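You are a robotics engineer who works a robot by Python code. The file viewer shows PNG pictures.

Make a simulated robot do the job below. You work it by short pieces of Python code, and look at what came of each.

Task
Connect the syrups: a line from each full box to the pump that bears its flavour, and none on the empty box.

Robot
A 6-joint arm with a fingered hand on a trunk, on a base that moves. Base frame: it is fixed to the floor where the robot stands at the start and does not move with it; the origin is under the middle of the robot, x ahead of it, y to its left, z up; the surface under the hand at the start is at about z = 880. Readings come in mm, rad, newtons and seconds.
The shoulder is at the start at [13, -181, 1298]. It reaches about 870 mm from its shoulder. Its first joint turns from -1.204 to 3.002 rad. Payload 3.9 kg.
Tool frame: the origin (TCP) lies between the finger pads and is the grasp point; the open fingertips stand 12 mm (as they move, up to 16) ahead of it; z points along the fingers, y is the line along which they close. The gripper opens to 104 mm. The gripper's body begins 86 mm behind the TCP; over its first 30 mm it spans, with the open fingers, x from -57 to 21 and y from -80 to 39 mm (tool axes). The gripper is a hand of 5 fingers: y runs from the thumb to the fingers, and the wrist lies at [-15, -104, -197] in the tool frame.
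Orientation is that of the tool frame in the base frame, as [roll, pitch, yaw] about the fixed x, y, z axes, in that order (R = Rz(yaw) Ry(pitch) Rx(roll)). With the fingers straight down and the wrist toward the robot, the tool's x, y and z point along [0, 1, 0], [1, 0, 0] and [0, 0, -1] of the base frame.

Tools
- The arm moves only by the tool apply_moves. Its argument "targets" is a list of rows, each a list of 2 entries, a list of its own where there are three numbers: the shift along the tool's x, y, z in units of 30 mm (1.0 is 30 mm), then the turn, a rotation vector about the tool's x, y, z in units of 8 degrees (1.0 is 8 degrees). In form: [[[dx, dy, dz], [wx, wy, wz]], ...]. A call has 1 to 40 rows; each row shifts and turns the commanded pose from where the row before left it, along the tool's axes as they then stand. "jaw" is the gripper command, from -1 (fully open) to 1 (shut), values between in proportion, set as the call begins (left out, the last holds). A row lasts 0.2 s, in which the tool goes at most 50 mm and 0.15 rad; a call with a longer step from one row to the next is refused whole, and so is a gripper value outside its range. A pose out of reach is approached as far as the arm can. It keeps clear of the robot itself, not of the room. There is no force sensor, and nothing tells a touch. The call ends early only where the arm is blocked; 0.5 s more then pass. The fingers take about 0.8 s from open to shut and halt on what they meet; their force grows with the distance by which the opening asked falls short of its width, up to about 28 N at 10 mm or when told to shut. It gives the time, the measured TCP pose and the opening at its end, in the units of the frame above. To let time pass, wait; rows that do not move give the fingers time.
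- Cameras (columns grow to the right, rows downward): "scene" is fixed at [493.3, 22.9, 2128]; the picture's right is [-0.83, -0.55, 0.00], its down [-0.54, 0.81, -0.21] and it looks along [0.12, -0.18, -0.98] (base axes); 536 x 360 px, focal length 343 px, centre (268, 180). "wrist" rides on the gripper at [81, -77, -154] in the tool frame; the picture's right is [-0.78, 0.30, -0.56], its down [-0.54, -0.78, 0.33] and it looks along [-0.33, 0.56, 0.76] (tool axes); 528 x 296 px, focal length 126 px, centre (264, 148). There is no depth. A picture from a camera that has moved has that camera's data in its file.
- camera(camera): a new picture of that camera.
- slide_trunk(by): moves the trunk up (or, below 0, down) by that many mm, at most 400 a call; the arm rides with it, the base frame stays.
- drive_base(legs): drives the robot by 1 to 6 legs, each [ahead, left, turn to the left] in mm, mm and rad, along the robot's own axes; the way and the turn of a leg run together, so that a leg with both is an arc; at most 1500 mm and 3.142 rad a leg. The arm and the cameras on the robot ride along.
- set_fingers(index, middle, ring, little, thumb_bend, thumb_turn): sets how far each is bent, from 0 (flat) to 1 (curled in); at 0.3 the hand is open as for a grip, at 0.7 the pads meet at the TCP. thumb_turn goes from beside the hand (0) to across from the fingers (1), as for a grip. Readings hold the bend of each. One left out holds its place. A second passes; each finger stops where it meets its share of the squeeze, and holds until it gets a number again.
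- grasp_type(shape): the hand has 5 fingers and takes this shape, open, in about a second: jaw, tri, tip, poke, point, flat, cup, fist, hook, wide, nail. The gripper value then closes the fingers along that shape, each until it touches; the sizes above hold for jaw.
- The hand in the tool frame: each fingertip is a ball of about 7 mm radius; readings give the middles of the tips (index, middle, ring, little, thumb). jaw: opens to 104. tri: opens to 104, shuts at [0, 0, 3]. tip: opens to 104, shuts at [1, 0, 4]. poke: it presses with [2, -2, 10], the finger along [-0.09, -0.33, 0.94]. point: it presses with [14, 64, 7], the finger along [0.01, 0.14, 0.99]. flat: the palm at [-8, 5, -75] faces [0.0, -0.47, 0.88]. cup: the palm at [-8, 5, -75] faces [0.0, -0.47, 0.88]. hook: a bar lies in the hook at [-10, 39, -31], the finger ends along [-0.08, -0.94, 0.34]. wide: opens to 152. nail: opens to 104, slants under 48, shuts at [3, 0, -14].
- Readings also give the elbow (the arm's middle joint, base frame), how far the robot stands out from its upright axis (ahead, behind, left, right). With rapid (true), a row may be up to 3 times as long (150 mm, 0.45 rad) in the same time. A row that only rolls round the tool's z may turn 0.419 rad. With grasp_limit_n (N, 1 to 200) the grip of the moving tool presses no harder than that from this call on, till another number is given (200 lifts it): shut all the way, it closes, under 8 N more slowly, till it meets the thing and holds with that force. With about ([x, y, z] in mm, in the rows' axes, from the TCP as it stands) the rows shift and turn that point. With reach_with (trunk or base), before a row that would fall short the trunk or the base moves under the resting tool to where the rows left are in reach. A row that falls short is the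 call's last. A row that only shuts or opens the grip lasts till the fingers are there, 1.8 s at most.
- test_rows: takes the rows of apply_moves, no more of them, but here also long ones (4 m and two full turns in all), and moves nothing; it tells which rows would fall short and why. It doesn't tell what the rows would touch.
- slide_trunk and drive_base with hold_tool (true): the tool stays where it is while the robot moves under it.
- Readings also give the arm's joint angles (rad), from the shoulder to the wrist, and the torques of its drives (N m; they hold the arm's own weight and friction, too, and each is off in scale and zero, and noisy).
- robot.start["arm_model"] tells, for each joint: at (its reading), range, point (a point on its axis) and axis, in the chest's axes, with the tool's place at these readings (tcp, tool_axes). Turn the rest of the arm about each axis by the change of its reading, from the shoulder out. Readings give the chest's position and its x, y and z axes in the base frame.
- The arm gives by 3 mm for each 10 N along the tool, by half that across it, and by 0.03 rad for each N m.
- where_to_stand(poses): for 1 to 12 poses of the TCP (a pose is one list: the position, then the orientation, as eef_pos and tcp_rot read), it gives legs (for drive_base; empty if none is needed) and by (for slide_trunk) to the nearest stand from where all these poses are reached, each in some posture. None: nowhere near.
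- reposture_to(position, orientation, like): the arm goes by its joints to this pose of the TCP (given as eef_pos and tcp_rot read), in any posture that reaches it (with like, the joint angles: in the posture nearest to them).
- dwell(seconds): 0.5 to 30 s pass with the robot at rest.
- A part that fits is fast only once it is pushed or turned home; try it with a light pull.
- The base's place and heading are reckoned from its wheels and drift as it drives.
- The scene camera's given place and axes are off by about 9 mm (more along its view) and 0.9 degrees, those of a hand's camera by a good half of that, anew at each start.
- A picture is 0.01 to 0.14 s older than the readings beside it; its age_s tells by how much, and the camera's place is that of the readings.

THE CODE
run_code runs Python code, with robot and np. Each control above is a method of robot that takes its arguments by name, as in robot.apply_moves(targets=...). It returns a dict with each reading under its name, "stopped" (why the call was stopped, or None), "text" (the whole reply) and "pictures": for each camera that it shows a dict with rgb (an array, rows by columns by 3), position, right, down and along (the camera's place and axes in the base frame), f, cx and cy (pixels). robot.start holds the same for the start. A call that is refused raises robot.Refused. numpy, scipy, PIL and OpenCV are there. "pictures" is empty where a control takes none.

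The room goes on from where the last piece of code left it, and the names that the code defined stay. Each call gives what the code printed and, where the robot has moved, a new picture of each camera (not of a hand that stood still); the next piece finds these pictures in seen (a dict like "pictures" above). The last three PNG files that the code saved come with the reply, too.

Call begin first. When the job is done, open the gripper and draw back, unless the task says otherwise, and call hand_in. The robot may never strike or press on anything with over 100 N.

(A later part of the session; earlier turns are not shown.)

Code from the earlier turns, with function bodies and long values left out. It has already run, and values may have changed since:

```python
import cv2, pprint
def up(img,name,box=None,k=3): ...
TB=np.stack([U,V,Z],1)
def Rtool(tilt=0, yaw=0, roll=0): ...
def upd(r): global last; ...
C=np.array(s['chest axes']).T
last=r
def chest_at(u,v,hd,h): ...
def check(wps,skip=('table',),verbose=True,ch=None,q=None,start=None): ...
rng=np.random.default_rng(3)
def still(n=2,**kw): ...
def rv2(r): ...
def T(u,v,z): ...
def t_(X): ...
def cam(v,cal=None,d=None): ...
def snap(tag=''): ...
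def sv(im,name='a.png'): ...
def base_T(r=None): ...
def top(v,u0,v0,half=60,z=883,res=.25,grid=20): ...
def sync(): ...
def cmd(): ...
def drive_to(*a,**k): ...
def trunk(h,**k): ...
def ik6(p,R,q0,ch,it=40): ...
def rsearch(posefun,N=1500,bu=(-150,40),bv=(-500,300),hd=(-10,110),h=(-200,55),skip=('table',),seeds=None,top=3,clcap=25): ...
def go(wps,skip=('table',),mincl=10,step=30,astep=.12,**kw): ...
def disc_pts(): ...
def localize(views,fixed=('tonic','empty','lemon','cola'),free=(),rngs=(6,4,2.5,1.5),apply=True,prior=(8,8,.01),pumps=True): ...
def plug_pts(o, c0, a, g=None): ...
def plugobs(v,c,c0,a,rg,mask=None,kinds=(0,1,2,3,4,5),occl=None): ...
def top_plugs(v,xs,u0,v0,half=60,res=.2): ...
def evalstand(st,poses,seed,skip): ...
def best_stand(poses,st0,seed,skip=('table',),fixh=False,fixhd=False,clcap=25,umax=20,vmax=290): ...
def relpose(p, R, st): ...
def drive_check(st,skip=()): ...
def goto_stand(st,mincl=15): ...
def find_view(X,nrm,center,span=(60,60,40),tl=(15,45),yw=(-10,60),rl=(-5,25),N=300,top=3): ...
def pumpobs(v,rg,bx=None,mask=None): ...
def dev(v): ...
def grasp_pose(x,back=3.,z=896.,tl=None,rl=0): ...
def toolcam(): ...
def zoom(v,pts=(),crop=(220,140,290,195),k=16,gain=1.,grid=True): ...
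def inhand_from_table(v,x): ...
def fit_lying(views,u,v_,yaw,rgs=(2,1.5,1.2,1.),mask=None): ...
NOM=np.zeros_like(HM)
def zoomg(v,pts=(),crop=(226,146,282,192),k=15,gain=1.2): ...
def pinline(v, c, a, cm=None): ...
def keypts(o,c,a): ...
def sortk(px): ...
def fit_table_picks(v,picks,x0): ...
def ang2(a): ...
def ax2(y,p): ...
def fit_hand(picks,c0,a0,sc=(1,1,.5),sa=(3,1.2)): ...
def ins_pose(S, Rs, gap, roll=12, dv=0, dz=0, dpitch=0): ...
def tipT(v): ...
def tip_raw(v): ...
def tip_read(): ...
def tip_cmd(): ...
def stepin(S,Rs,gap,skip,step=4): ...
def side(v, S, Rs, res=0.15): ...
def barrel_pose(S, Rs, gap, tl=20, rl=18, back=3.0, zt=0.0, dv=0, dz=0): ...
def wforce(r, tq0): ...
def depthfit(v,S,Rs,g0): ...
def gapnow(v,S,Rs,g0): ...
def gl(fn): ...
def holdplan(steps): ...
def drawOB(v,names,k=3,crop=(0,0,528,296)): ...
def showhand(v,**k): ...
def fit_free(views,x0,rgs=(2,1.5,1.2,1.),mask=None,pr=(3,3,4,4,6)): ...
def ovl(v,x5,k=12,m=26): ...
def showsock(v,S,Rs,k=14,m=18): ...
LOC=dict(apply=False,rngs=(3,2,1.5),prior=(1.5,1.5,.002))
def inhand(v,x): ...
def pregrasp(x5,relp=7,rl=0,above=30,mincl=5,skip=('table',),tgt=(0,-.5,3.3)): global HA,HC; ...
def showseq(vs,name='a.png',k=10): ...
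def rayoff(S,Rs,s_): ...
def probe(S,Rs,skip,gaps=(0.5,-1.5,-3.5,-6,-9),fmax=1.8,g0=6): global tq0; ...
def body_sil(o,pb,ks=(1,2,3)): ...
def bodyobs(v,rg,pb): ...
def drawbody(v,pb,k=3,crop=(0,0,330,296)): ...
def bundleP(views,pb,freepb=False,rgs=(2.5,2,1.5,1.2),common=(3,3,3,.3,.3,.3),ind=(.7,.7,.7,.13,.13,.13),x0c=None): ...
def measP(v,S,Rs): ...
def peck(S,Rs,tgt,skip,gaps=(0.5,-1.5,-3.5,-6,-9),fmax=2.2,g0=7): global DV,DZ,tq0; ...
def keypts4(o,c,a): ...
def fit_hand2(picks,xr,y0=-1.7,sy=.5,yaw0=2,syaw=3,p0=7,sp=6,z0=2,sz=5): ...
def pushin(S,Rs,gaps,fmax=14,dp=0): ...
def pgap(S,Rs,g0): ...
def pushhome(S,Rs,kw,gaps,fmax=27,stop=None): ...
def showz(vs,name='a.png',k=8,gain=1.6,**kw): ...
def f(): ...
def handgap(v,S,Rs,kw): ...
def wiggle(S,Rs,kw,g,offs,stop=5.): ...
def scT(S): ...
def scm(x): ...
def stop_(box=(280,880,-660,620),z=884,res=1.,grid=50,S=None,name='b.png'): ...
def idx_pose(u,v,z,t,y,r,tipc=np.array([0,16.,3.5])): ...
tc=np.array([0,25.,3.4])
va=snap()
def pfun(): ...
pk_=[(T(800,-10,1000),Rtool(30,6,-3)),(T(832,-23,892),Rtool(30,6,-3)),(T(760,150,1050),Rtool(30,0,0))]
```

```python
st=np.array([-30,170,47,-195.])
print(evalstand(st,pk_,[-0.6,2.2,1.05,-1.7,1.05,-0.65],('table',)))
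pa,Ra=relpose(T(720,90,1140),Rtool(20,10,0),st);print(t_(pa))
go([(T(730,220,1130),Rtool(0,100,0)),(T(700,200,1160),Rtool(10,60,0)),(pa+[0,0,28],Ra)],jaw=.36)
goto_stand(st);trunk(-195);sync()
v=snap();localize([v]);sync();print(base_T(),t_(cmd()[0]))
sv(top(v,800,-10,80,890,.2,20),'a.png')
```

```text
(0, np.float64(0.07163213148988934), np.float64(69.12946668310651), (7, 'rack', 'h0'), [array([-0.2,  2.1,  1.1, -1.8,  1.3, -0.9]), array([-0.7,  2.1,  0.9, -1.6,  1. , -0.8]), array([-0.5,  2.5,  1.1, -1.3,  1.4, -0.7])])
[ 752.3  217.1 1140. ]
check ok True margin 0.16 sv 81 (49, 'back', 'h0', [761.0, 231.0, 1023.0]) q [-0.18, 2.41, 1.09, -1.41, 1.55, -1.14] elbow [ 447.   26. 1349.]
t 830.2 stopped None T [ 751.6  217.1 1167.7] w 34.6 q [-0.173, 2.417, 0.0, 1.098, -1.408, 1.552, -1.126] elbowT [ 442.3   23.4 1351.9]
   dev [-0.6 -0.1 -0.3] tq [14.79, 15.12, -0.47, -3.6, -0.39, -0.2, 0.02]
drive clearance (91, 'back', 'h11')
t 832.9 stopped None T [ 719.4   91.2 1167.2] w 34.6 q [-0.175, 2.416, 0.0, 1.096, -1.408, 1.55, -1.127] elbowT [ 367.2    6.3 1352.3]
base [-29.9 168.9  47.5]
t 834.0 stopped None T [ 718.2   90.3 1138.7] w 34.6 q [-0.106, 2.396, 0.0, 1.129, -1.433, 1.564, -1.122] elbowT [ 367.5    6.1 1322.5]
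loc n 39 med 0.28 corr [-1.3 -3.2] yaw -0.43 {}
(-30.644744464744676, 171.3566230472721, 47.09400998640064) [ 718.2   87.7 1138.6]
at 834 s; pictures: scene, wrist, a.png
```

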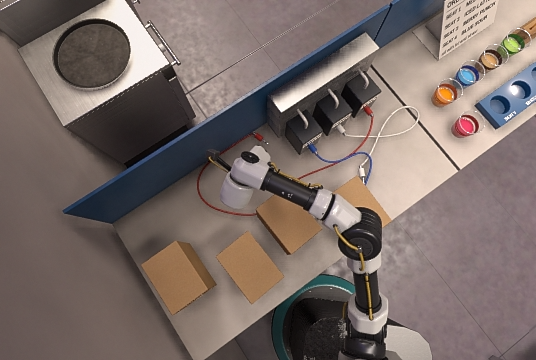

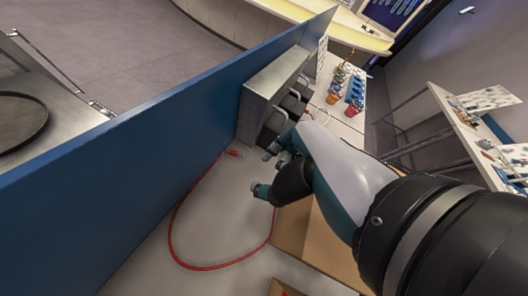

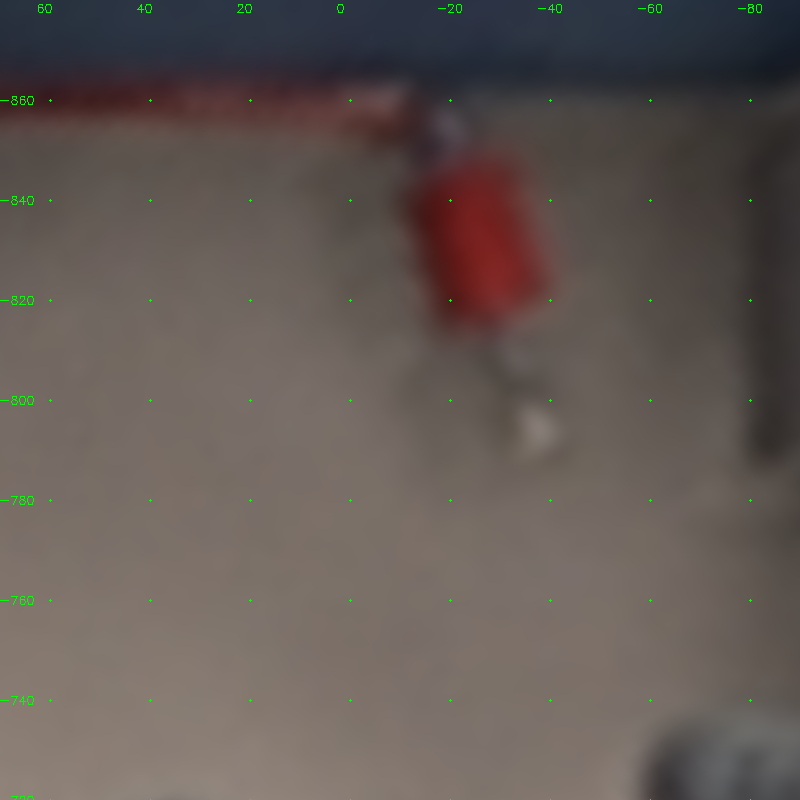

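```python
Rp=Rtool(30,7,-3)
go([(T(775,10,1020),Rp),(T(808,-20,935),Rp)],step=15,mincl=5,jaw=.4)
v=snap();localize([v],**LOC);print(dev(v),last['fingertips'])
x=fit_lying([v],832,-26,-163,mask=NOM)
sv(top(v,820,-30,70,890,.16,10),'a.png')
```

```text
check ok True margin 0.22 sv 70 (12, 'rack', 'h12', [808.0, -20.0, 935.0]) q [-0.39, 2.04, 1.09, -1.82, 1.15, -0.83] elbow [ 426.  -37. 1207.]
t 838.0 stopped None T [808.4 -18.2 936. ] w 32.7 q [-0.375, 2.046, 0.0, 1.098, -1.822, 1.166, -0.817] elbowT [ 422.3  -37.1 1210.3]
   dev [0.4 1.8 1. ] tq [14.16, 18.17, -0.37, -2.97, -0.56, 0.02, -0.09]
loc n 3 med 0.16 corr [ 0.4 -0.5] yaw 0.02 {}
(array([ 2.3, -1.6,  0.3]), array([-0.1,  0.1, -0.3])) [[0.1, 21.5, 4.0], [-8.1, -3.4, -47.8], [-24.6, -7.0, -56.5], [-36.2, -8.0, -61.5], [-0.7, -23.2, 3.4]]
plug [ 832.5  -27.5 -163.2] n 24 med 0.15
at 838 s; pictures: scene, wrist, a.png
```

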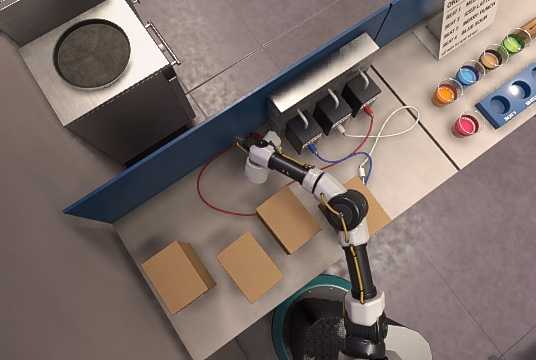

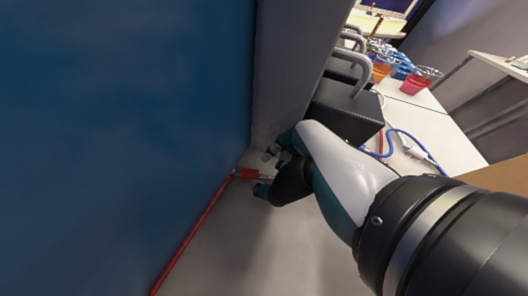

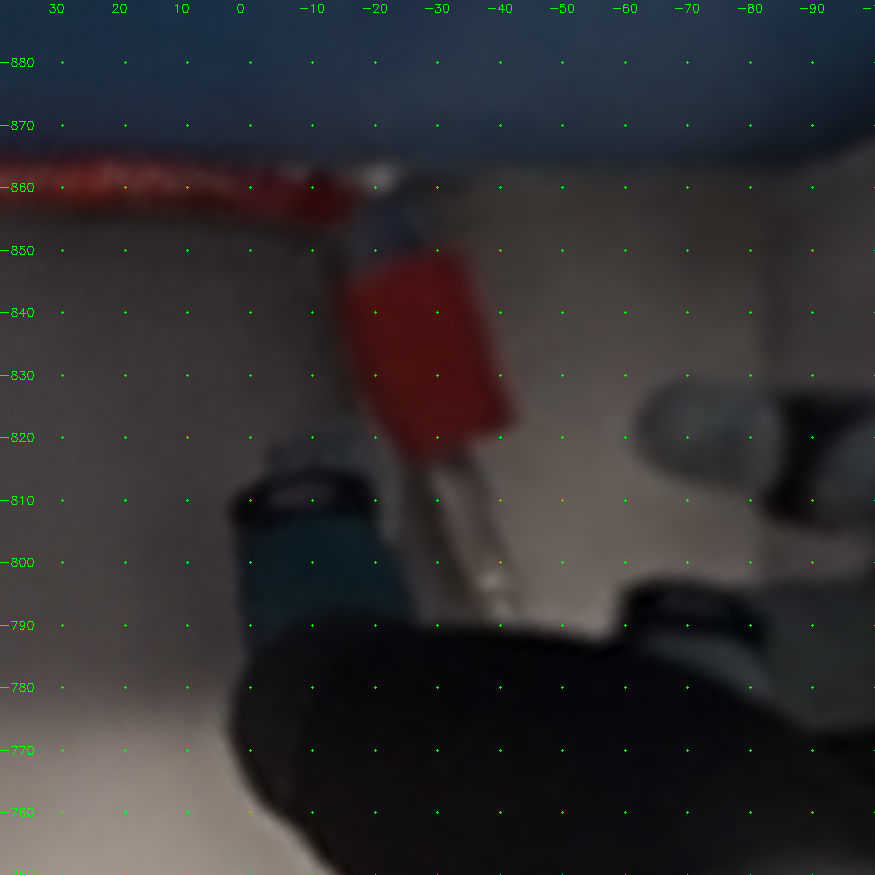

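```python
Rp=Rtool(30,8,-3)
go([(T(818,-24.5,912),Rp),(T(828.5,-25,894),Rp)],step=6,mincl=2)
va=snap();localize([va],**LOC);x=fit_lying([va],*x,mask=NOM);print(dev(va),last['fingertips'])
C=cam(va);print('barrel in tool',C['R'].T@(np.r_[x[:2],890]-C['p']))
up(va['rgb'],'a.png',(210,130,320,210),9)
```

```text
check ok True margin 0.48 sv 69 (4, 'rack', 'h0', [828.0, -25.0, 894.0]) q [-0.62, 2.08, 0.94, -1.67, 0.98, -0.84] elbow [ 442.   -8. 1190.]
t 840.2 stopped None T [829.7 -24.8 894.1] w 32.7 q [-0.611, 2.093, 0.0, 0.958, -1.682, 0.997, -0.822] elbowT [ 440.4   -9.8 1193.3]
   dev [1.2 0.2 0.1] tq [14.32, 16.23, -0.51, -3.63, -0.34, -0.11, -0.06]
Traceback (most recent call last):
  File "code244", line 3, in <module>
    va=snap();localize([va],**LOC);x=fit_lying([va],*x,mask=NOM);print(dev(va),last['fingertips'])
              ~~~~~~~~^^^^^^^^^^^^
  File "code71", line 37, in localize
    x=least_squares(f,x,method='lm').x
      ~~~~~~~~~~~~~^^^^^^^^^^^^^^^^^
  File "code71", line 36, in f
    def f(x): return np.r_[rob(raw(x)/max(.4,rg/4)),x[:3]/[prior[0],prior[1],prior[2]*100],(x[3:3+6*n].reshape(-1,6)/[.7,.7,.7,.16,.16,.16]).ravel(),x[3+6*n:]/50]
                               ~~~^^^
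  File "code71", line 35, in raw
    return np.concatenate(res)
           ~~~~~~~~~~~~~~^^^^^
ValueError: need at least one array to concatenate
at 840 s; pictures: scene, wrist
```

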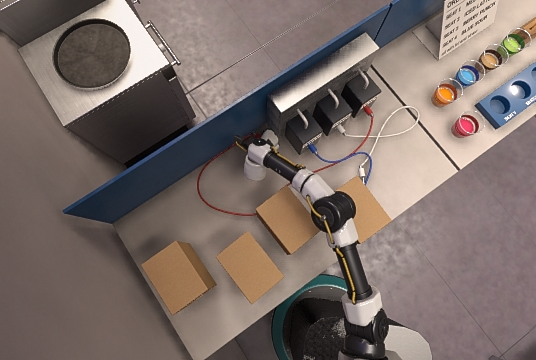

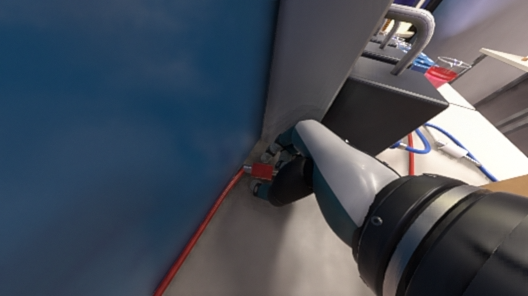

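```python
va['d']=np.zeros(6)
x5=fit_free([va],[x[0],x[1],890,x[2],0],pr=(3,3,3,3,.5));C=cam(va);print('barrel in tool',C['R'].T@(x5[:3]-C['p']),last['fingertips'])
up(va['rgb'],'a.png',(210,130,320,210),9)
```

```text
plug3d [ 830.5  -25.1  892.1 -164.7   -0. ] n 24 med 0.22
barrel in tool [-0.8 -0.2  2.3] [[0.1, 21.5, 4.0], [-8.1, -3.4, -47.8], [-24.6, -7.0, -56.5], [-36.2, -8.0, -61.5], [-0.7, -23.2, 3.4]]
at 840 s; pictures: a.png
```

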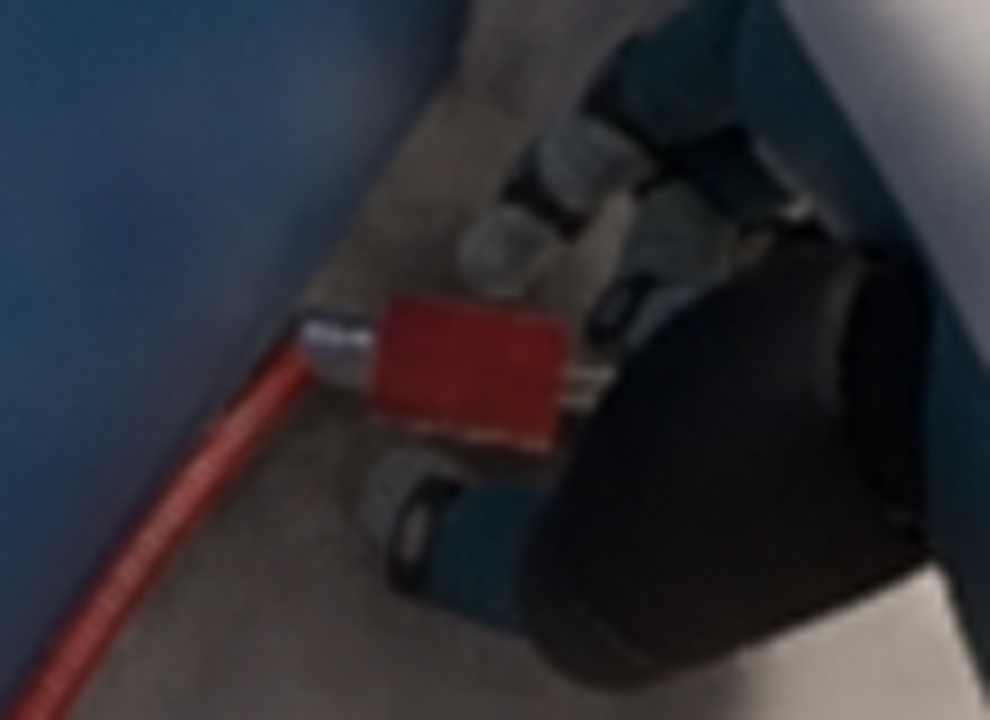

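```python
still(4,jaw=.85);print(last['fingertips'])
vb=snap()
go([(T(818,-20,915),Rp),(T(790,10,945),Rp)],step=8,mincl=2)
vc=snap();print(last['fingertips'])
sv(np.hstack([cv2.resize(w['rgb'][130:210,210:320],None,fx=6,fy=6,interpolation=cv2.INTER_CUBIC) for w in (vb,vc)]),'a.png')
```

```text
t 842.0 stopped None T [829.7 -24.9 893.9] w 18.7 q [-0.611, 2.093, 0.0, 0.96, -1.684, 0.997, -0.82] elbowT [ 440.4   -9.8 1193.3]
[[0.4, 14.3, 3.4], [-7.9, -3.5, -57.7], [-24.9, -5.8, -64.0], [-36.2, -7.1, -68.8], [-0.4, -15.9, 2.6]]
check ok True margin 0.49 sv 70 (8, 'rack', 'h0', [823.0, -23.0, 904.0]) q [-0.33, 2.07, 1.2, -1.84, 1.21, -0.76] elbow [ 421.  -35. 1220.]
t 844.6 stopped None T [791.   11.  945.1] w 18.8 q [-0.337, 2.082, 0.0, 1.204, -1.84, 1.222, -0.745] elbowT [ 418.2  -34.  1223.8]
   dev [1.  1.  0.1] tq [14.48, 17.91, -0.57, -2.9, -0.54, 0.04, -0.09]
[[0.1, 14.4, 3.0], [-7.8, -1.9, -59.6], [-24.8, -5.0, -65.2], [-37.3, -6.6, -70.0], [-0.4, -15.9, 2.6]]
at 845 s; pictures: scene, wrist, a.png
```

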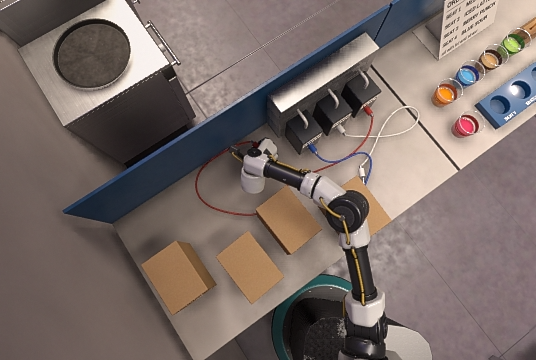

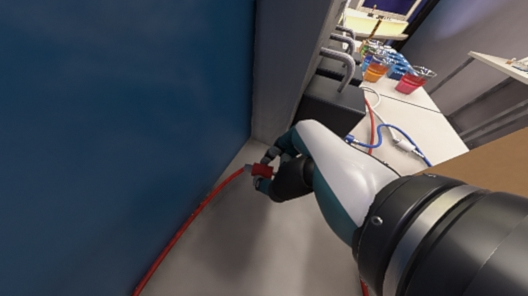

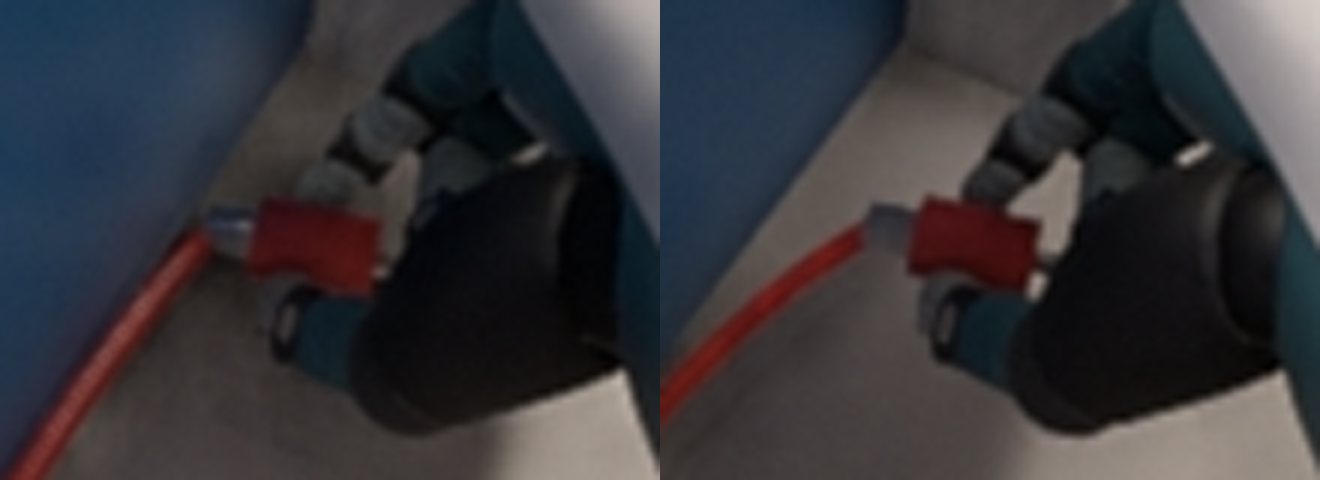

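```python
go([(T(750,70,1030),Rtool(30,5,0)),(T(720,130,1110),Rtool(28,0,3))],step=12,mincl=8)
vd=snap();print(last['fingertips'])
up(vd['rgb'],'a.png',(210,130,320,210),6)
_=stop_((280,880,-300,620),res=.9)
```

```text
check ok True margin 0.10 sv 81 (16, 'tonic', 'w1', [783.0, 20.0, 959.0]) q [-0.23, 2.46, 1.18, -1.37, 1.51, -0.77] elbow [ 377.   39. 1323.]
t 848.8 stopped None T [ 720.4  131.3 1109.3] w 19.0 q [-0.222, 2.471, 0.0, 1.18, -1.361, 1.51, -0.761] elbowT [ 373.9   41.2 1325.9]
   dev [ 0.4  1.3 -0.7] tq [16.49, 13.97, -0.43, -3.99, -0.37, -0.08, -0.06]
[[0.1, 14.4, 3.0], [-7.8, -1.9, -59.6], [-24.5, -3.9, -65.0], [-37.3, -6.6, -70.0], [-0.4, -15.7, 2.3]]
at 849 s; pictures: scene, wrist, a.png, b.png
```

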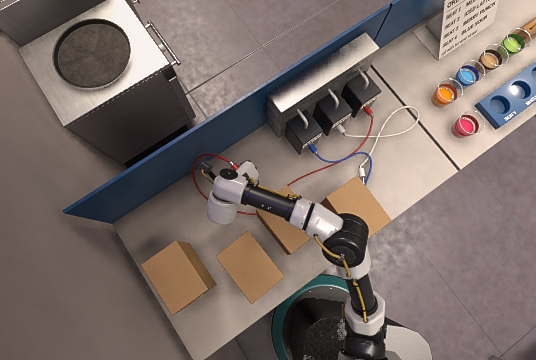

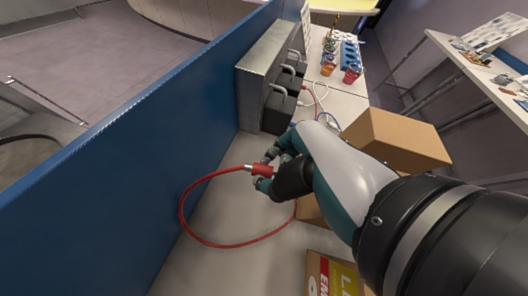

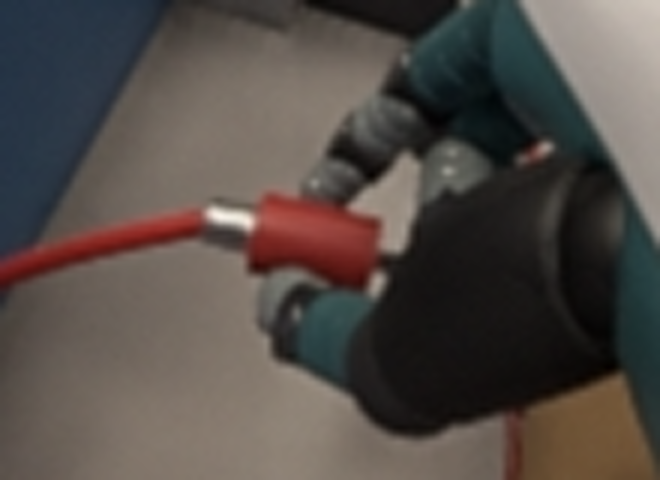

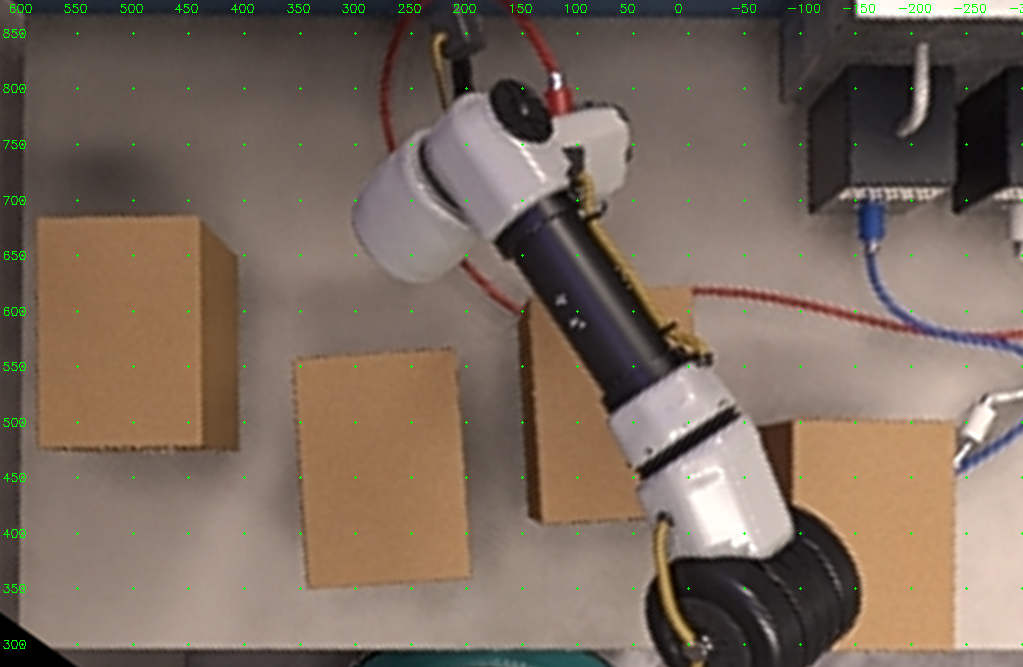

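```python
def ridepose(st):
    bu,bv,hd=base_T();Rz=rv2([0,0,np.radians(st[2]-hd)]);p,R=cmd()
    return T(st[0],st[1],0)+Rz@(p-T(bu,bv,0)),Rz@R
def yawof(R): M_=TB.T@R;return np.degrees(np.arctan2(M_[1,0],M_[0,0]))
for st in [(-50,220,58),(-60,230,60),(-70,240,62)]:
    p,R=ridepose(st);print(st,t_(p),yawof(R),drive_check(st))
sd=[-0.22,2.47,1.18,-1.36,1.51,-0.76]
for st,P_l in [((-60,230,60,-160),[(680,300,1105),(640,350,1105),(560,370,1105)]),((-160,240,66,-160),[(580,370,1105),(480,385,1105)]),((-260,240,72,-160),[(480,385,1105),(390,400,1105),(395,430,892)])]:
    print(st,evalstand(st,[(T(*P_),Rtool(28,-8,5)) for P_ in P_l],sd,('table',)))
```

```text
(-50, 220, 58) [ 694.9  321.4 1110. ] 9.312001835630422 (59, 'tonic', 'h0')
(-60, 230, 60) [ 680.9  357.3 1110. ] 11.312001835630422 (55, 'tonic', 'h0')
(-70, 240, 62) [ 666.   393.1 1110. ] 13.312001835630419 (53, 'tonic', 'h0')
(-60, 230, 60, -160) (np.float64(9.089997764764888), np.float64(0.0), np.float64(116.09804895739919), (37, 'empty', 'h12'), [array([-0.3,  2.4,  1.1, -1.4,  1.6, -0.5]), array([-0.4,  2.5,  1.2, -1.2,  1.6, -0.4]), array([-0.3,  2.6,  1.4, -1.1,  1.7, -0.2])])
(-160, 240, 66, -160) (0, np.float64(0.16248496742908003), np.float64(108.6396984752449), (37, 'empty', 'h12'), [array([-0.4,  2.4,  1. , -1.4,  1.7, -0.5]), array([-0.2,  2.4,  1.4, -1.3,  1.8, -0.2])])
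(-260, 240, 72, -160) (0, np.float64(0.122001758220734), np.float64(99.01631546192364), (29, 'left', 'w1'), [array([-0.3,  2.2,  1. , -1.5,  1.8, -0.5]), array([-0.1,  2.2,  1.4, -1.5,  1.9, -0.2]), array([-0.7,  2.3,  1.4, -1.3,  1.4,  0.1])])
at 849 s; pictures: none, as the robot has not moved
```

```python
goto_stand((-50,220,58));sync()
v=snap();localize([v]);sync();print(base_T(),t_(cmd()[0]),last['fingertips'])
up(v['rgb'],'a.png',(210,130,320,210),6)
_=stop_((280,880,-300,620),res=.9)
```

```text
drive clearance (59, 'tonic', 'h0')
t 850.6 stopped None T [ 696.5  321.7 1110.1] w 18.5 q [-0.223, 2.471, 0.0, 1.178, -1.365, 1.513, -0.763] elbowT [ 373.3  165.9 1326.9]
base [-50.2 221.   58. ]
loc n 137 med 0.17 corr [0.6 3.6] yaw 0.40 {}
(-48.89020338997327, 219.34059844518887, 58.38225219187033) [ 696.8  325.2 1110.1] [[0.1, 14.4, 3.0], [-7.8, -1.9, -59.6], [-24.5, -3.9, -65.0], [-37.3, -6.6, -70.0], [-0.4, -15.7, 2.3]]
at 852 s; pictures: scene, wrist, a.png, b.png
```

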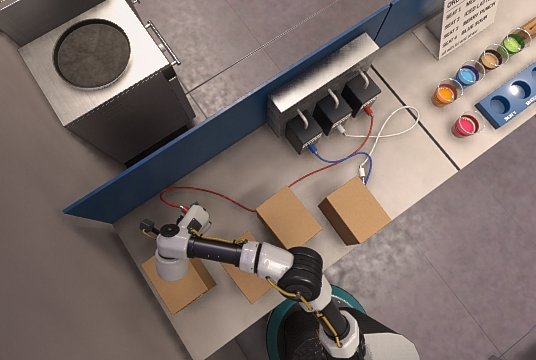

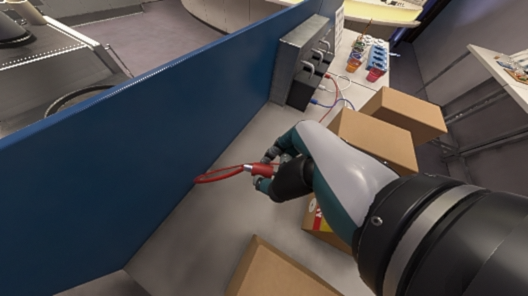

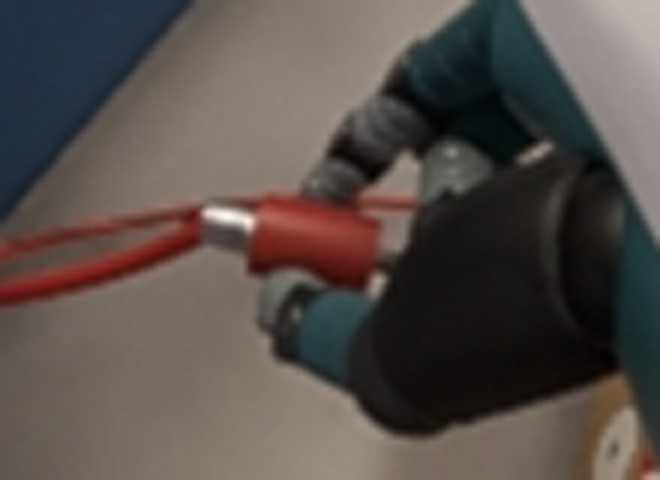

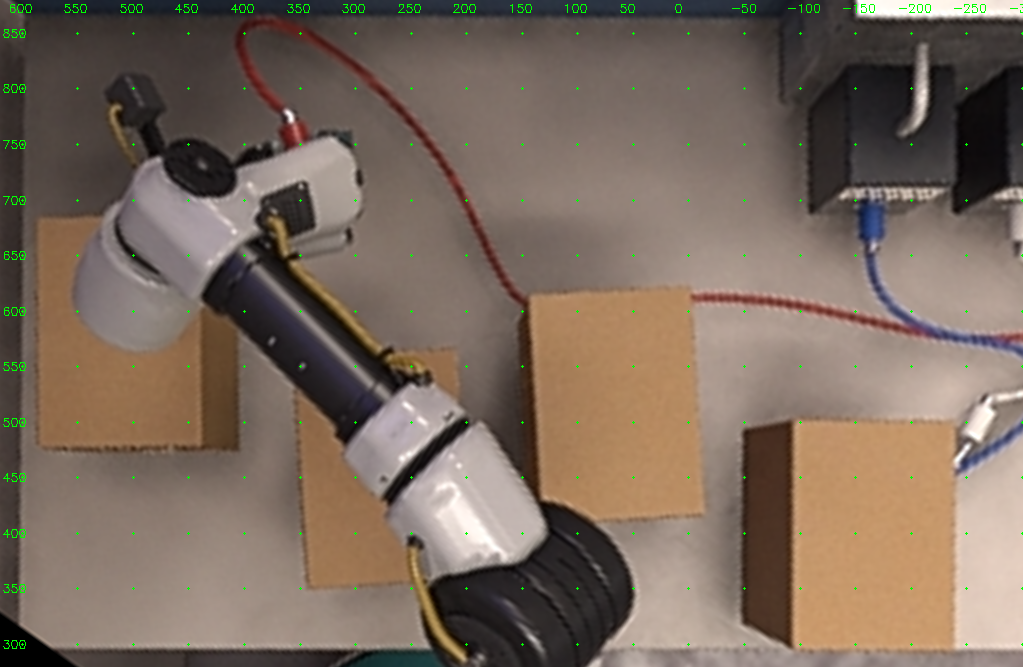

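```python
st=(-185,230,62);p,R=ridepose(st);print(t_(p),yawof(R))
goto_stand(st);sync()
v=snap();localize([v]);sync();print(base_T(),t_(cmd()[0]),last['fingertips'])
up(v['rgb'],'a.png',(210,130,320,210),6)
_=stop_((280,880,-300,620),res=.9)
```

```text
[ 552.5  382.7 1110.1] 13.417352292934371
drive clearance (43, 'empty', 'h12')
t 854.0 stopped None T [ 550.5  381.3 1109.7] w 18.5 q [-0.223, 2.473, 0.0, 1.18, -1.365, 1.513, -0.763] elbowT [ 235.7  203.4 1323.6]
base [-187.6  232.6   61.8]
loc n 128 med 0.25 corr [ 0.1 -0. ] yaw -0.10 {}
(-187.7420835650639, 233.8805015336654, 61.71794684726492) [ 551.8  381.1 1110.1] [[0.1, 14.4, 3.0], [-7.8, -1.9, -59.6], [-24.5, -3.9, -65.0], [-37.3, -6.6, -70.0], [0.1, -16.1, 2.8]]
at 854 s; pictures: scene, wrist, a.png, b.png
```

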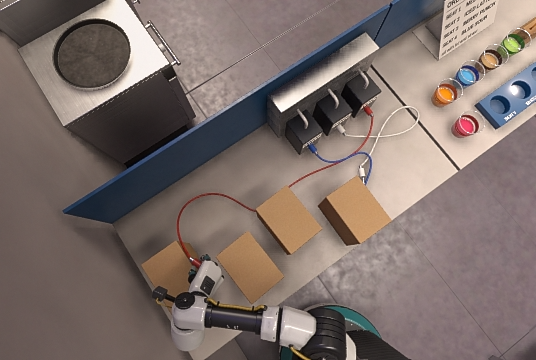

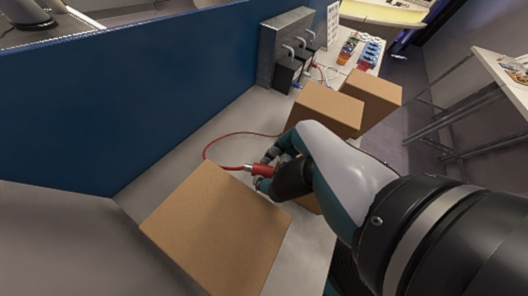

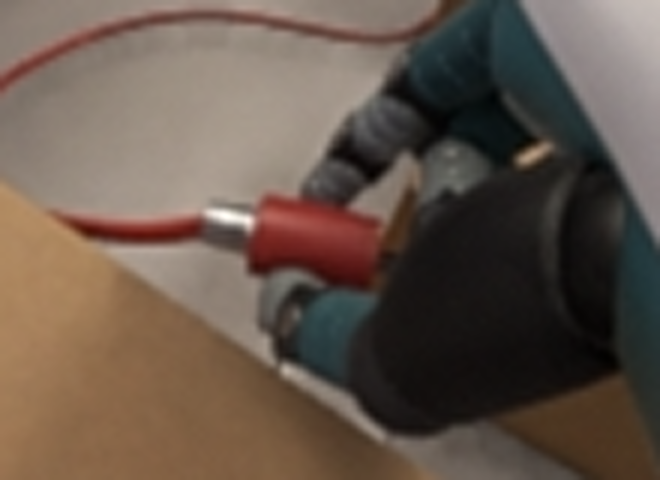

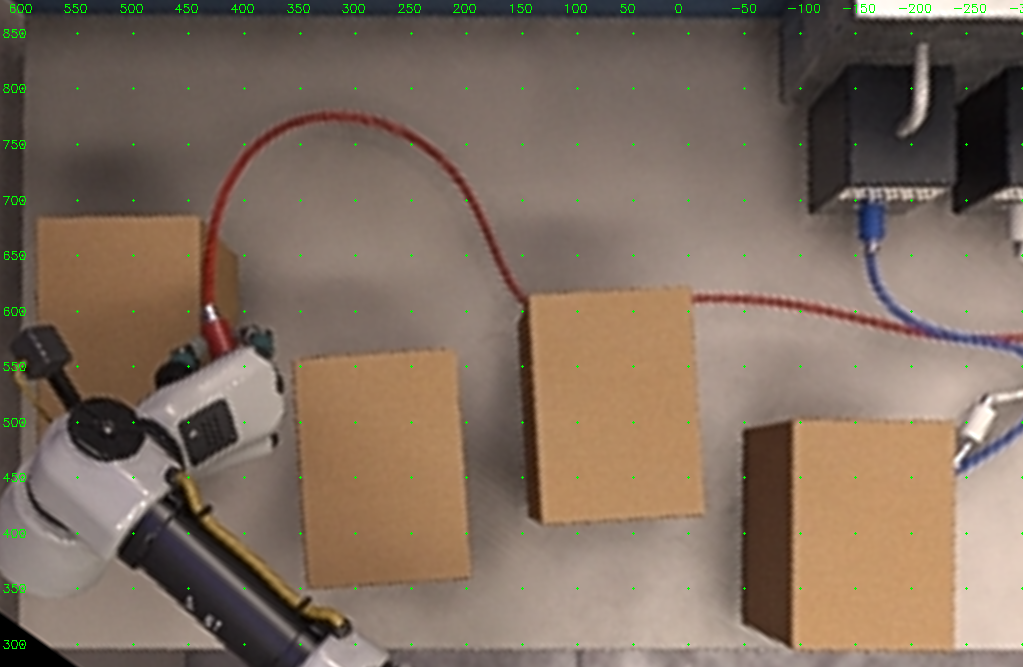

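```python
st=(-290,215,63);p,R=ridepose(st);print(t_(p),yawof(R))
goto_stand(st);sync()
v=snap();localize([v]);sync();print(base_T(),t_(cmd()[0]),last['fingertips'])
for y,t,r in [(-10,28,5),(0,25,5),(-20,25,10)]:
    check([(T(395,390,1105),Rtool(t,y,r)),(T(385,425,1000),Rtool(t,y,r)),(T(385,430,892),Rtool(t,y,r))],start=cmd())
_=stop_((280,880,-300,620),res=.9)
```

```text
[ 446.1  378.7 1110.1] 14.583828765099186
drive clearance (43, 'empty', 'h12')
t 856.0 stopped None T [ 447.2  381.3 1109.2] w 18.5 q [-0.225, 2.473, 0.0, 1.178, -1.365, 1.511, -0.763] elbowT [ 136.3  197.7 1326.3]
base [-291.3  214.1   63.3]
loc n 195 med 0.24 corr [-2.2 -0.8] yaw 0.07 {}
(-293.2948753152141, 212.42541851511567, 63.33156853571025) [ 446.1  379.4 1109.5] [[0.1, 14.4, 3.0], [-7.8, -1.9, -59.6], [-24.5, -3.9, -65.0], [-37.3, -6.6, -70.0], [0.1, -16.1, 2.8]]
check ok False margin 0.00 sv 122 (27, 'empty', 'h12', [392.0, 402.0, 1070.0]) q [-0.78, 2.57, 1.16, -1.02, 1.39, -0.1] elbow [ 167.  314. 1235.]
check ok False margin 0.00 sv 126 (23, 'empty', 'h12', [392.0, 402.0, 1070.0]) q [-0.71, 2.57, 1.25, -1.1, 1.31, -0.22] elbow [ 163.  305. 1251.]
check ok False margin 0.00 sv 110 (26, 'left', 'w1', [385.0, 430.0, 892.0]) q [-0.78, 2.56, 1.09, -0.9, 1.42, -0.05] elbow [ 168.  314. 1233.]
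at 856 s; pictures: scene, wrist, b.png
```

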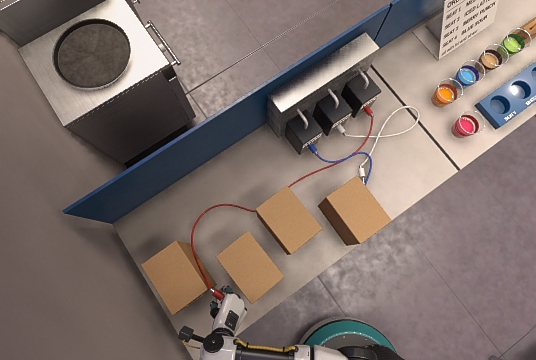

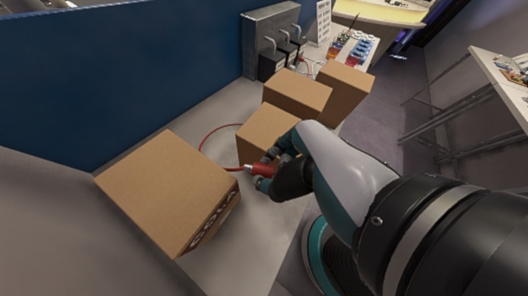

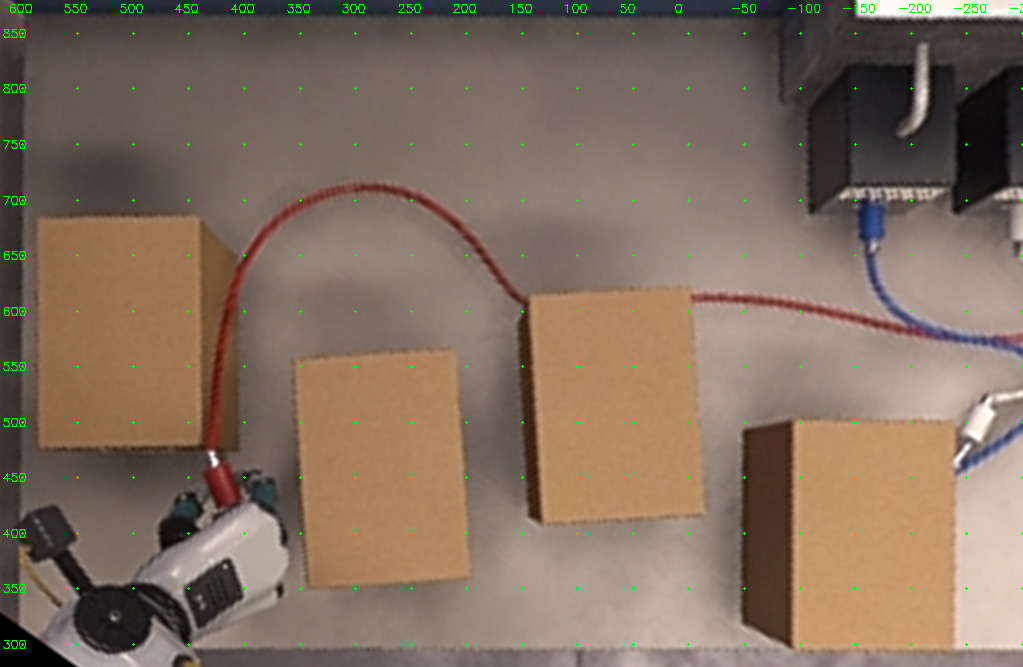

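```python
holdplan([(-310,240,73)])
q_,e,Pj=ik6(*cmd(),last['joint angles'],chest_at(-310,240,73,-195))
for y,t,r in [(-10,28,5),(-20,25,10)]:
    check([(T(395,390,1105),Rtool(t,y,r)),(T(385,425,1000),Rtool(t,y,r)),(T(385,430,892),Rtool(t,y,r))],start=cmd(),ch=chest_at(-310,240,73,-195),q=q_)
```

```text
[-310.  240.   63.] [-0.19, 2.37, 1.15, -1.46, 1.51, -0.82] e 0.0 m 0.20 sv 116 (43, 'empty', 'h12')
[-310  240   73] [0.19, 2.05, 1.24, -1.88, 1.78, -0.85] e 0.0 m 0.23 sv 76 (43, 'empty', 'h12')
check ok True margin 0.08 sv 84 (24, 'left', 'w1', [385.0, 430.0, 892.0]) q [-0.54, 2.19, 1.26, -1.38, 1.51, -0.05] elbow [ 177.  304. 1225.]
check ok True margin 0.05 sv 83 (27, 'empty', 'h11', [392.0, 402.0, 1070.0]) q [-0.54, 2.16, 1.18, -1.26, 1.52, -0.0] elbow [ 181.  298. 1219.]
at 856 s; pictures: none, as the robot has not moved
```

```python
def pfun():
    t,r,y=rng.uniform(18,35),rng.uniform(0,18),rng.uniform(-75,-30)
    return [(T(385,415,960),Rtool(t,y/2,r)),(T(385,425,893),Rtool(t,y,r))],(t,r,y),.3*abs(r)+.3*abs(t-28)+.4*abs(y+70)
rsearch(pfun,N=5000,bu=(-330,-50),bv=(100,280),hd=(50,100),h=(-230,-100),seeds=['upF3'],top=8)
```

```text
upF 1366
    73 [-310.0, 192.0, 80.0, -149.0] [28.0, 18.0, -42.0] 0.32 74 (25, 'left', 'w1') [-0.35, 1.98, 1.21, -1.47, 1.6, 0.13]
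    72 [-276.0, 126.0, 80.0, -204.0] [20.0, 16.0, -44.0] 0.33 90 (28, 'cola', 'w3') [-0.35, 2.16, 1.1, -1.18, 1.68, 0.0]
    71 [-263.0, 215.0, 75.0, -189.0] [27.0, 17.0, -36.0] 0.27 76 (31, 'left', 'w1') [-0.1, 2.0, 1.47, -1.52, 1.74, 0.21]
    71 [-256.0, 173.0, 74.0, -186.0] [23.0, 15.0, -38.0] 0.26 113 (32, 'left', 'w1') [-0.39, 2.25, 1.32, -1.18, 1.56, 0.1]
    71 [-213.0, 196.0, 77.0, -102.0] [29.0, 18.0, -42.0] 0.22 105 (26, 'left', 'w1') [-0.57, 2.16, 1.52, -1.31, 1.4, 0.47]
    71 [-313.0, 279.0, 74.0, -130.0] [22.0, 12.0, -42.0] 0.32 62 (24, 'left', 'w1') [-0.32, 1.91, 1.24, -1.52, 1.66, -0.03]
    71 [-270.0, 190.0, 75.0, -199.0] [22.0, 12.0, -36.0] 0.33 106 (27, 'left', 'w1') [-0.31, 2.18, 1.27, -1.25, 1.67, -0.01]
    71 [-154.0, 269.0, 68.0, -173.0] [30.0, 17.0, -36.0] 0.26 91 (31, 'left', 'w1') [-0.17, 2.2, 1.91, -1.36, 1.57, 0.57]
at 856 s; pictures: none, as the robot has not moved
```

```python
holdplan([(-285,195,75)])
r=drive_to(-285,195,75,hold_tool=True);sync()
v=snap();localize([v]);sync();print(base_T(),t_(cmd()[0]),last['fingertips'])
wp=[(T(400,388,1100),Rtool(27,8,5)),(T(385,405,1020),Rtool(27,-8,10)),(T(385,420,950),Rtool(26,-28,14)),(T(385,428,905),Rtool(25,-45,14))]
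check(wp,start=cmd())
```

```text
[-285.  195.   63.] [-0.27, 2.48, 1.15, -1.34, 1.49, -0.76] e 0.3 m 0.08 sv 124 (43, 'empty', 'h12')
[-285  195   75] [0.11, 2.13, 1.26, -1.77, 1.77, -0.75] e 0.1 m 0.24 sv 91 (43, 'empty', 'h12')
t 858.8 stopped None T [ 444.3  380.6 1111.4] w 19.0 q [0.099, 2.173, 0.0, 1.286, -1.726, 1.777, -0.724] elbowT [ 182.1  164.9 1281. ]
base [-279.3  196.7   75. ]
loc n 194 med 0.26 corr [ 0.4 -0.8] yaw 0.19 {}
(-278.30436722919, 193.49685120585974, 75.15503889370544) [ 445.   380.8 1110.3] [[0.2, 14.9, 4.1], [-7.8, -1.9, -59.6], [-24.5, -3.9, -65.0], [-37.3, -6.6, -70.0], [-1.9, -14.3, 1.7]]
check ok True margin 0.16 sv 101 (15, 'empty', 'h12', [394.0, 395.0, 1068.0]) q [-0.68, 2.26, 1.0, -0.91, 1.62, 0.31] elbow [ 202.  303. 1213.]
at 859 s; pictures: scene, wrist
```

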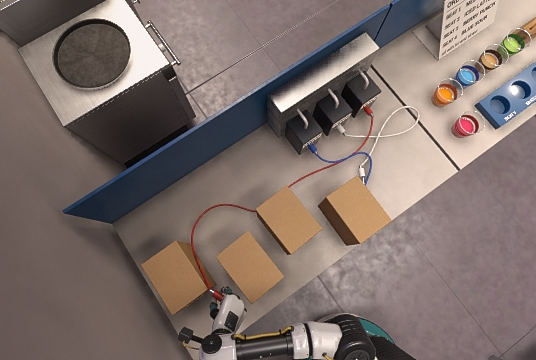

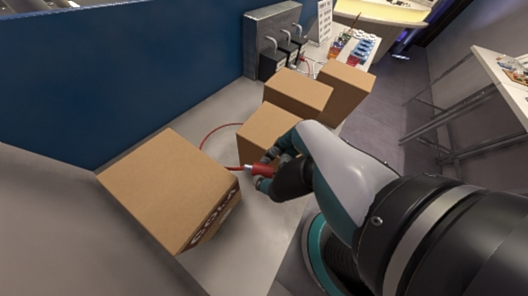

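```python
go([(T(405,390,1100),Rtool(27,5,2)),(T(392,392,1045),Rtool(27,-5,4))],step=12,mincl=8)
v=snap();print(last['fingertips']);up(v['rgb'],'a.png',(170,110,330,230),6)
go([(T(385,408,990),Rtool(27,-15,10)),(T(385,420,940),Rtool(26,-32,14)),(T(385,428,906),Rtool(25,-45,14))],step=12,mincl=8)
v=snap();print(last['fingertips']);localize([v],**LOC);print(dev(v))
_=stop_((280,880,-300,620),res=.9)
```

```text
check ok True margin 0.15 sv 104 (11, 'empty', 'h11', [392.0, 392.0, 1045.0]) q [-0.14, 2.23, 1.31, -1.47, 1.84, -0.25] elbow [ 187.  215. 1279.]
t 861.8 stopped None T [ 392.8  391.  1043.6] w 20.0 q [-0.143, 2.234, 0.0, 1.311, -1.461, 1.845, -0.246] elbowT [ 184.9  212.8 1278.7]
   dev [ 0.8 -1.  -1.4] tq [13.12, 17.34, -0.46, -2.97, -0.04, 0.29, -0.06]
[[0.8, 15.3, 3.7], [-7.8, -1.9, -59.6], [-24.5, -3.9, -65.0], [-37.3, -6.6, -70.0], [0.7, -16.1, 1.4]]
check ok True margin 0.20 sv 101 (16, 'empty', 'h11', [390.0, 397.0, 1027.0]) q [-0.68, 2.26, 1.0, -0.91, 1.63, 0.3] elbow [ 202.  302. 1214.]
t 864.9 stopped None T [385.5 429.2 905. ] w 20.2 q [-0.663, 2.264, 0.0, 1.011, -0.916, 1.625, 0.316] elbowT [ 198.8  298.8 1216.8]
   dev [ 0.5  1.2 -1. ] tq [18.24, 12.3, -0.54, -3.44, 0.28, 0.31, -0.09]
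[[0.8, 15.3, 3.7], [-7.8, -1.9, -59.6], [-24.5, -3.9, -65.0], [-37.3, -6.6, -70.0], [0.6, -14.4, 2.1]]
loc n 65 med 0.19 corr [0.5 1.9] yaw -0.14 {}
(array([ 1.4,  1.9, -0.1]), array([ 0.5,  0. , -0.5]))
at 865 s; pictures: scene, wrist, a.png, b.png
```

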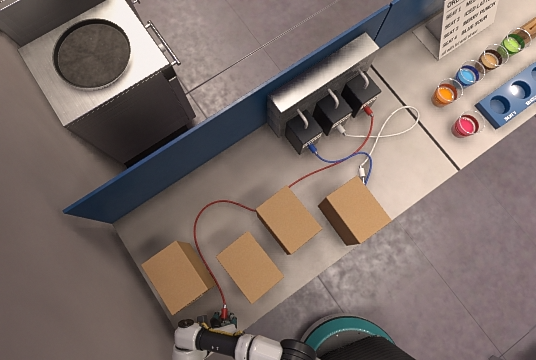

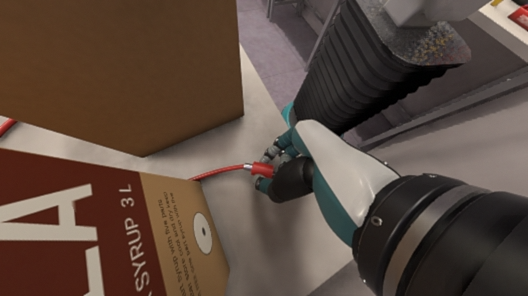

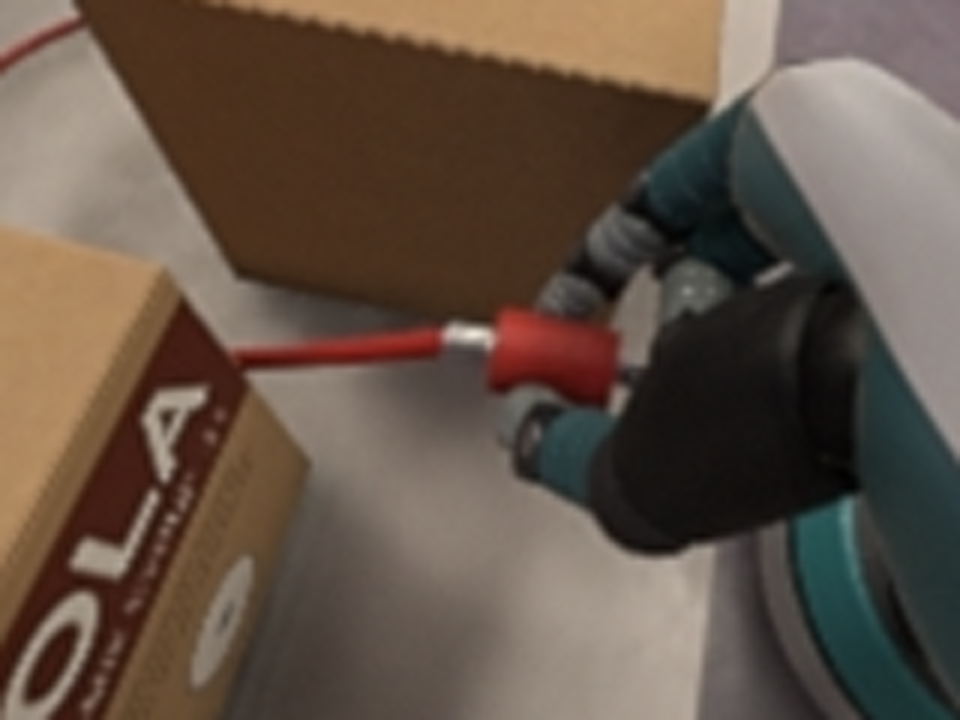

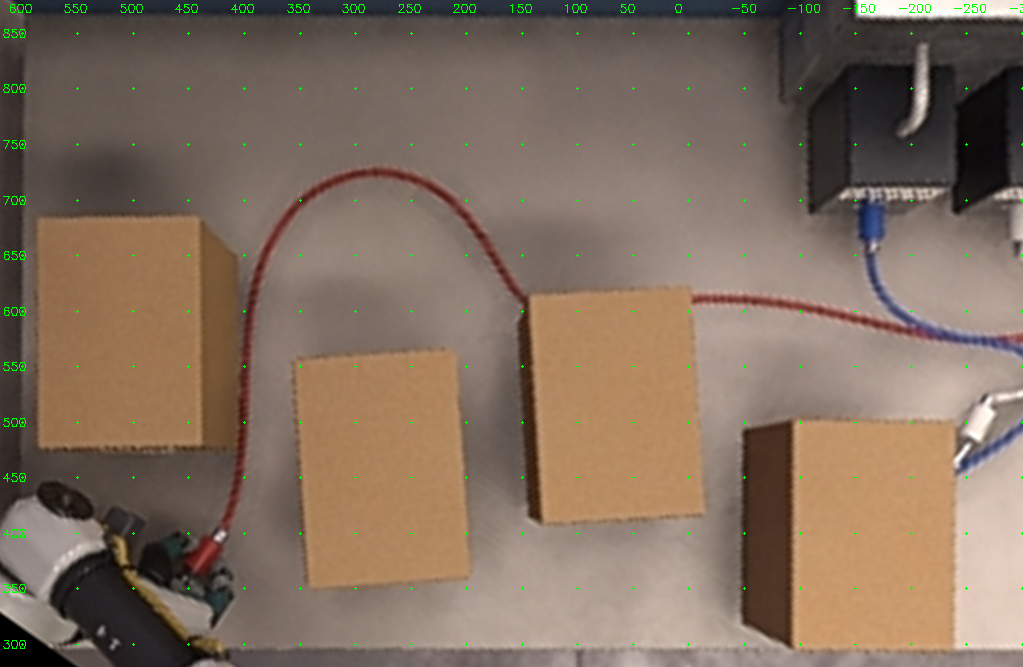

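```python
go([(T(385,428,894),Rtool(25,-45,10))],step=4,mincl=8)
va=snap()
still(3,jaw=.5)
vb=snap();robot.dwell(seconds=1.0);vc=snap();print(last['fingertips'])
sv(np.hstack([cv2.resize(w['rgb'][130:210,210:320],None,fx=4,fy=4,interpolation=cv2.INTER_CUBIC) for w in (va,vb,vc)]),'a.png')
```

```text
check ok True margin 0.28 sv 95 (7, 'left', 'w1', [385.0, 428.0, 894.0]) q [-0.78, 2.29, 0.91, -0.85, 1.67, 0.23] elbow [ 200.  321. 1199.]
Traceback (most recent call last):
  File "code256", line 1, in <module>
    go([(T(385,428,894),Rtool(25,-45,10))],step=4,mincl=8)
    ~~^^^^^^^^^^^^^^^^^^^^^^^^^^^^^^^^^^^^^^^^^^^^^^^^^^^^
  File "code69", line 10, in go
    if not ok or cl[0]<mincl or sm<12: raise Halt('own check')
                                       ^^^^^^^^^^^^^^^^^^^^^^^
Halt: own check
at 865 s; pictures: none, as the robot has not moved
```

```python
go([(T(385,428,895),Rtool(25,-45,14))],step=4,mincl=8)
va=snap()
still(3,jaw=.5)
vb=snap();upd(robot.dwell(seconds=1.0));vc=snap();print(last['fingertips'])
sv(np.hstack([cv2.resize(w['rgb'][130:210,210:320],None,fx=4,fy=4,interpolation=cv2.INTER_CUBIC) for w in (va,vb,vc)]),'a.png')
```

```text
check ok True margin 0.30 sv 101 (17, 'left', 'w1', [385.0, 428.0, 895.0]) q [-0.7, 2.26, 1.0, -0.91, 1.6, 0.3] elbow [ 202.  306. 1209.]
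t 865.8 stopped None T [384.9 428.7 895.7] w 20.2 q [-0.691, 2.267, 0.0, 1.011, -0.909, 1.604, 0.323] elbowT [ 203.3  302.2 1215.7]
   dev [-0.1  0.7  0.7] tq [17.77, 11.65, -0.43, -2.89, 0.36, 0.26, 0.0]
t 867.4 stopped None T [384.6 428.2 895.5] w 26.4 q [-0.691, 2.267, 0.0, 1.012, -0.909, 1.604, 0.323] elbowT [ 203.3  302.2 1215.7]
t 868.4 stopped None T [383.8 428.5 895.6] w 26.1 q [-0.689, 2.267, 0.0, 1.011, -0.909, 1.606, 0.321] elbowT [ 203.3  302.2 1215.7]
[[-0.1, 18.9, 3.7], [-9.0, -3.9, -47.1], [-25.2, -7.0, -56.3], [-35.9, -8.3, -61.9], [-0.1, -20.6, 3.6]]
at 868 s; pictures: scene, wrist, a.png
```

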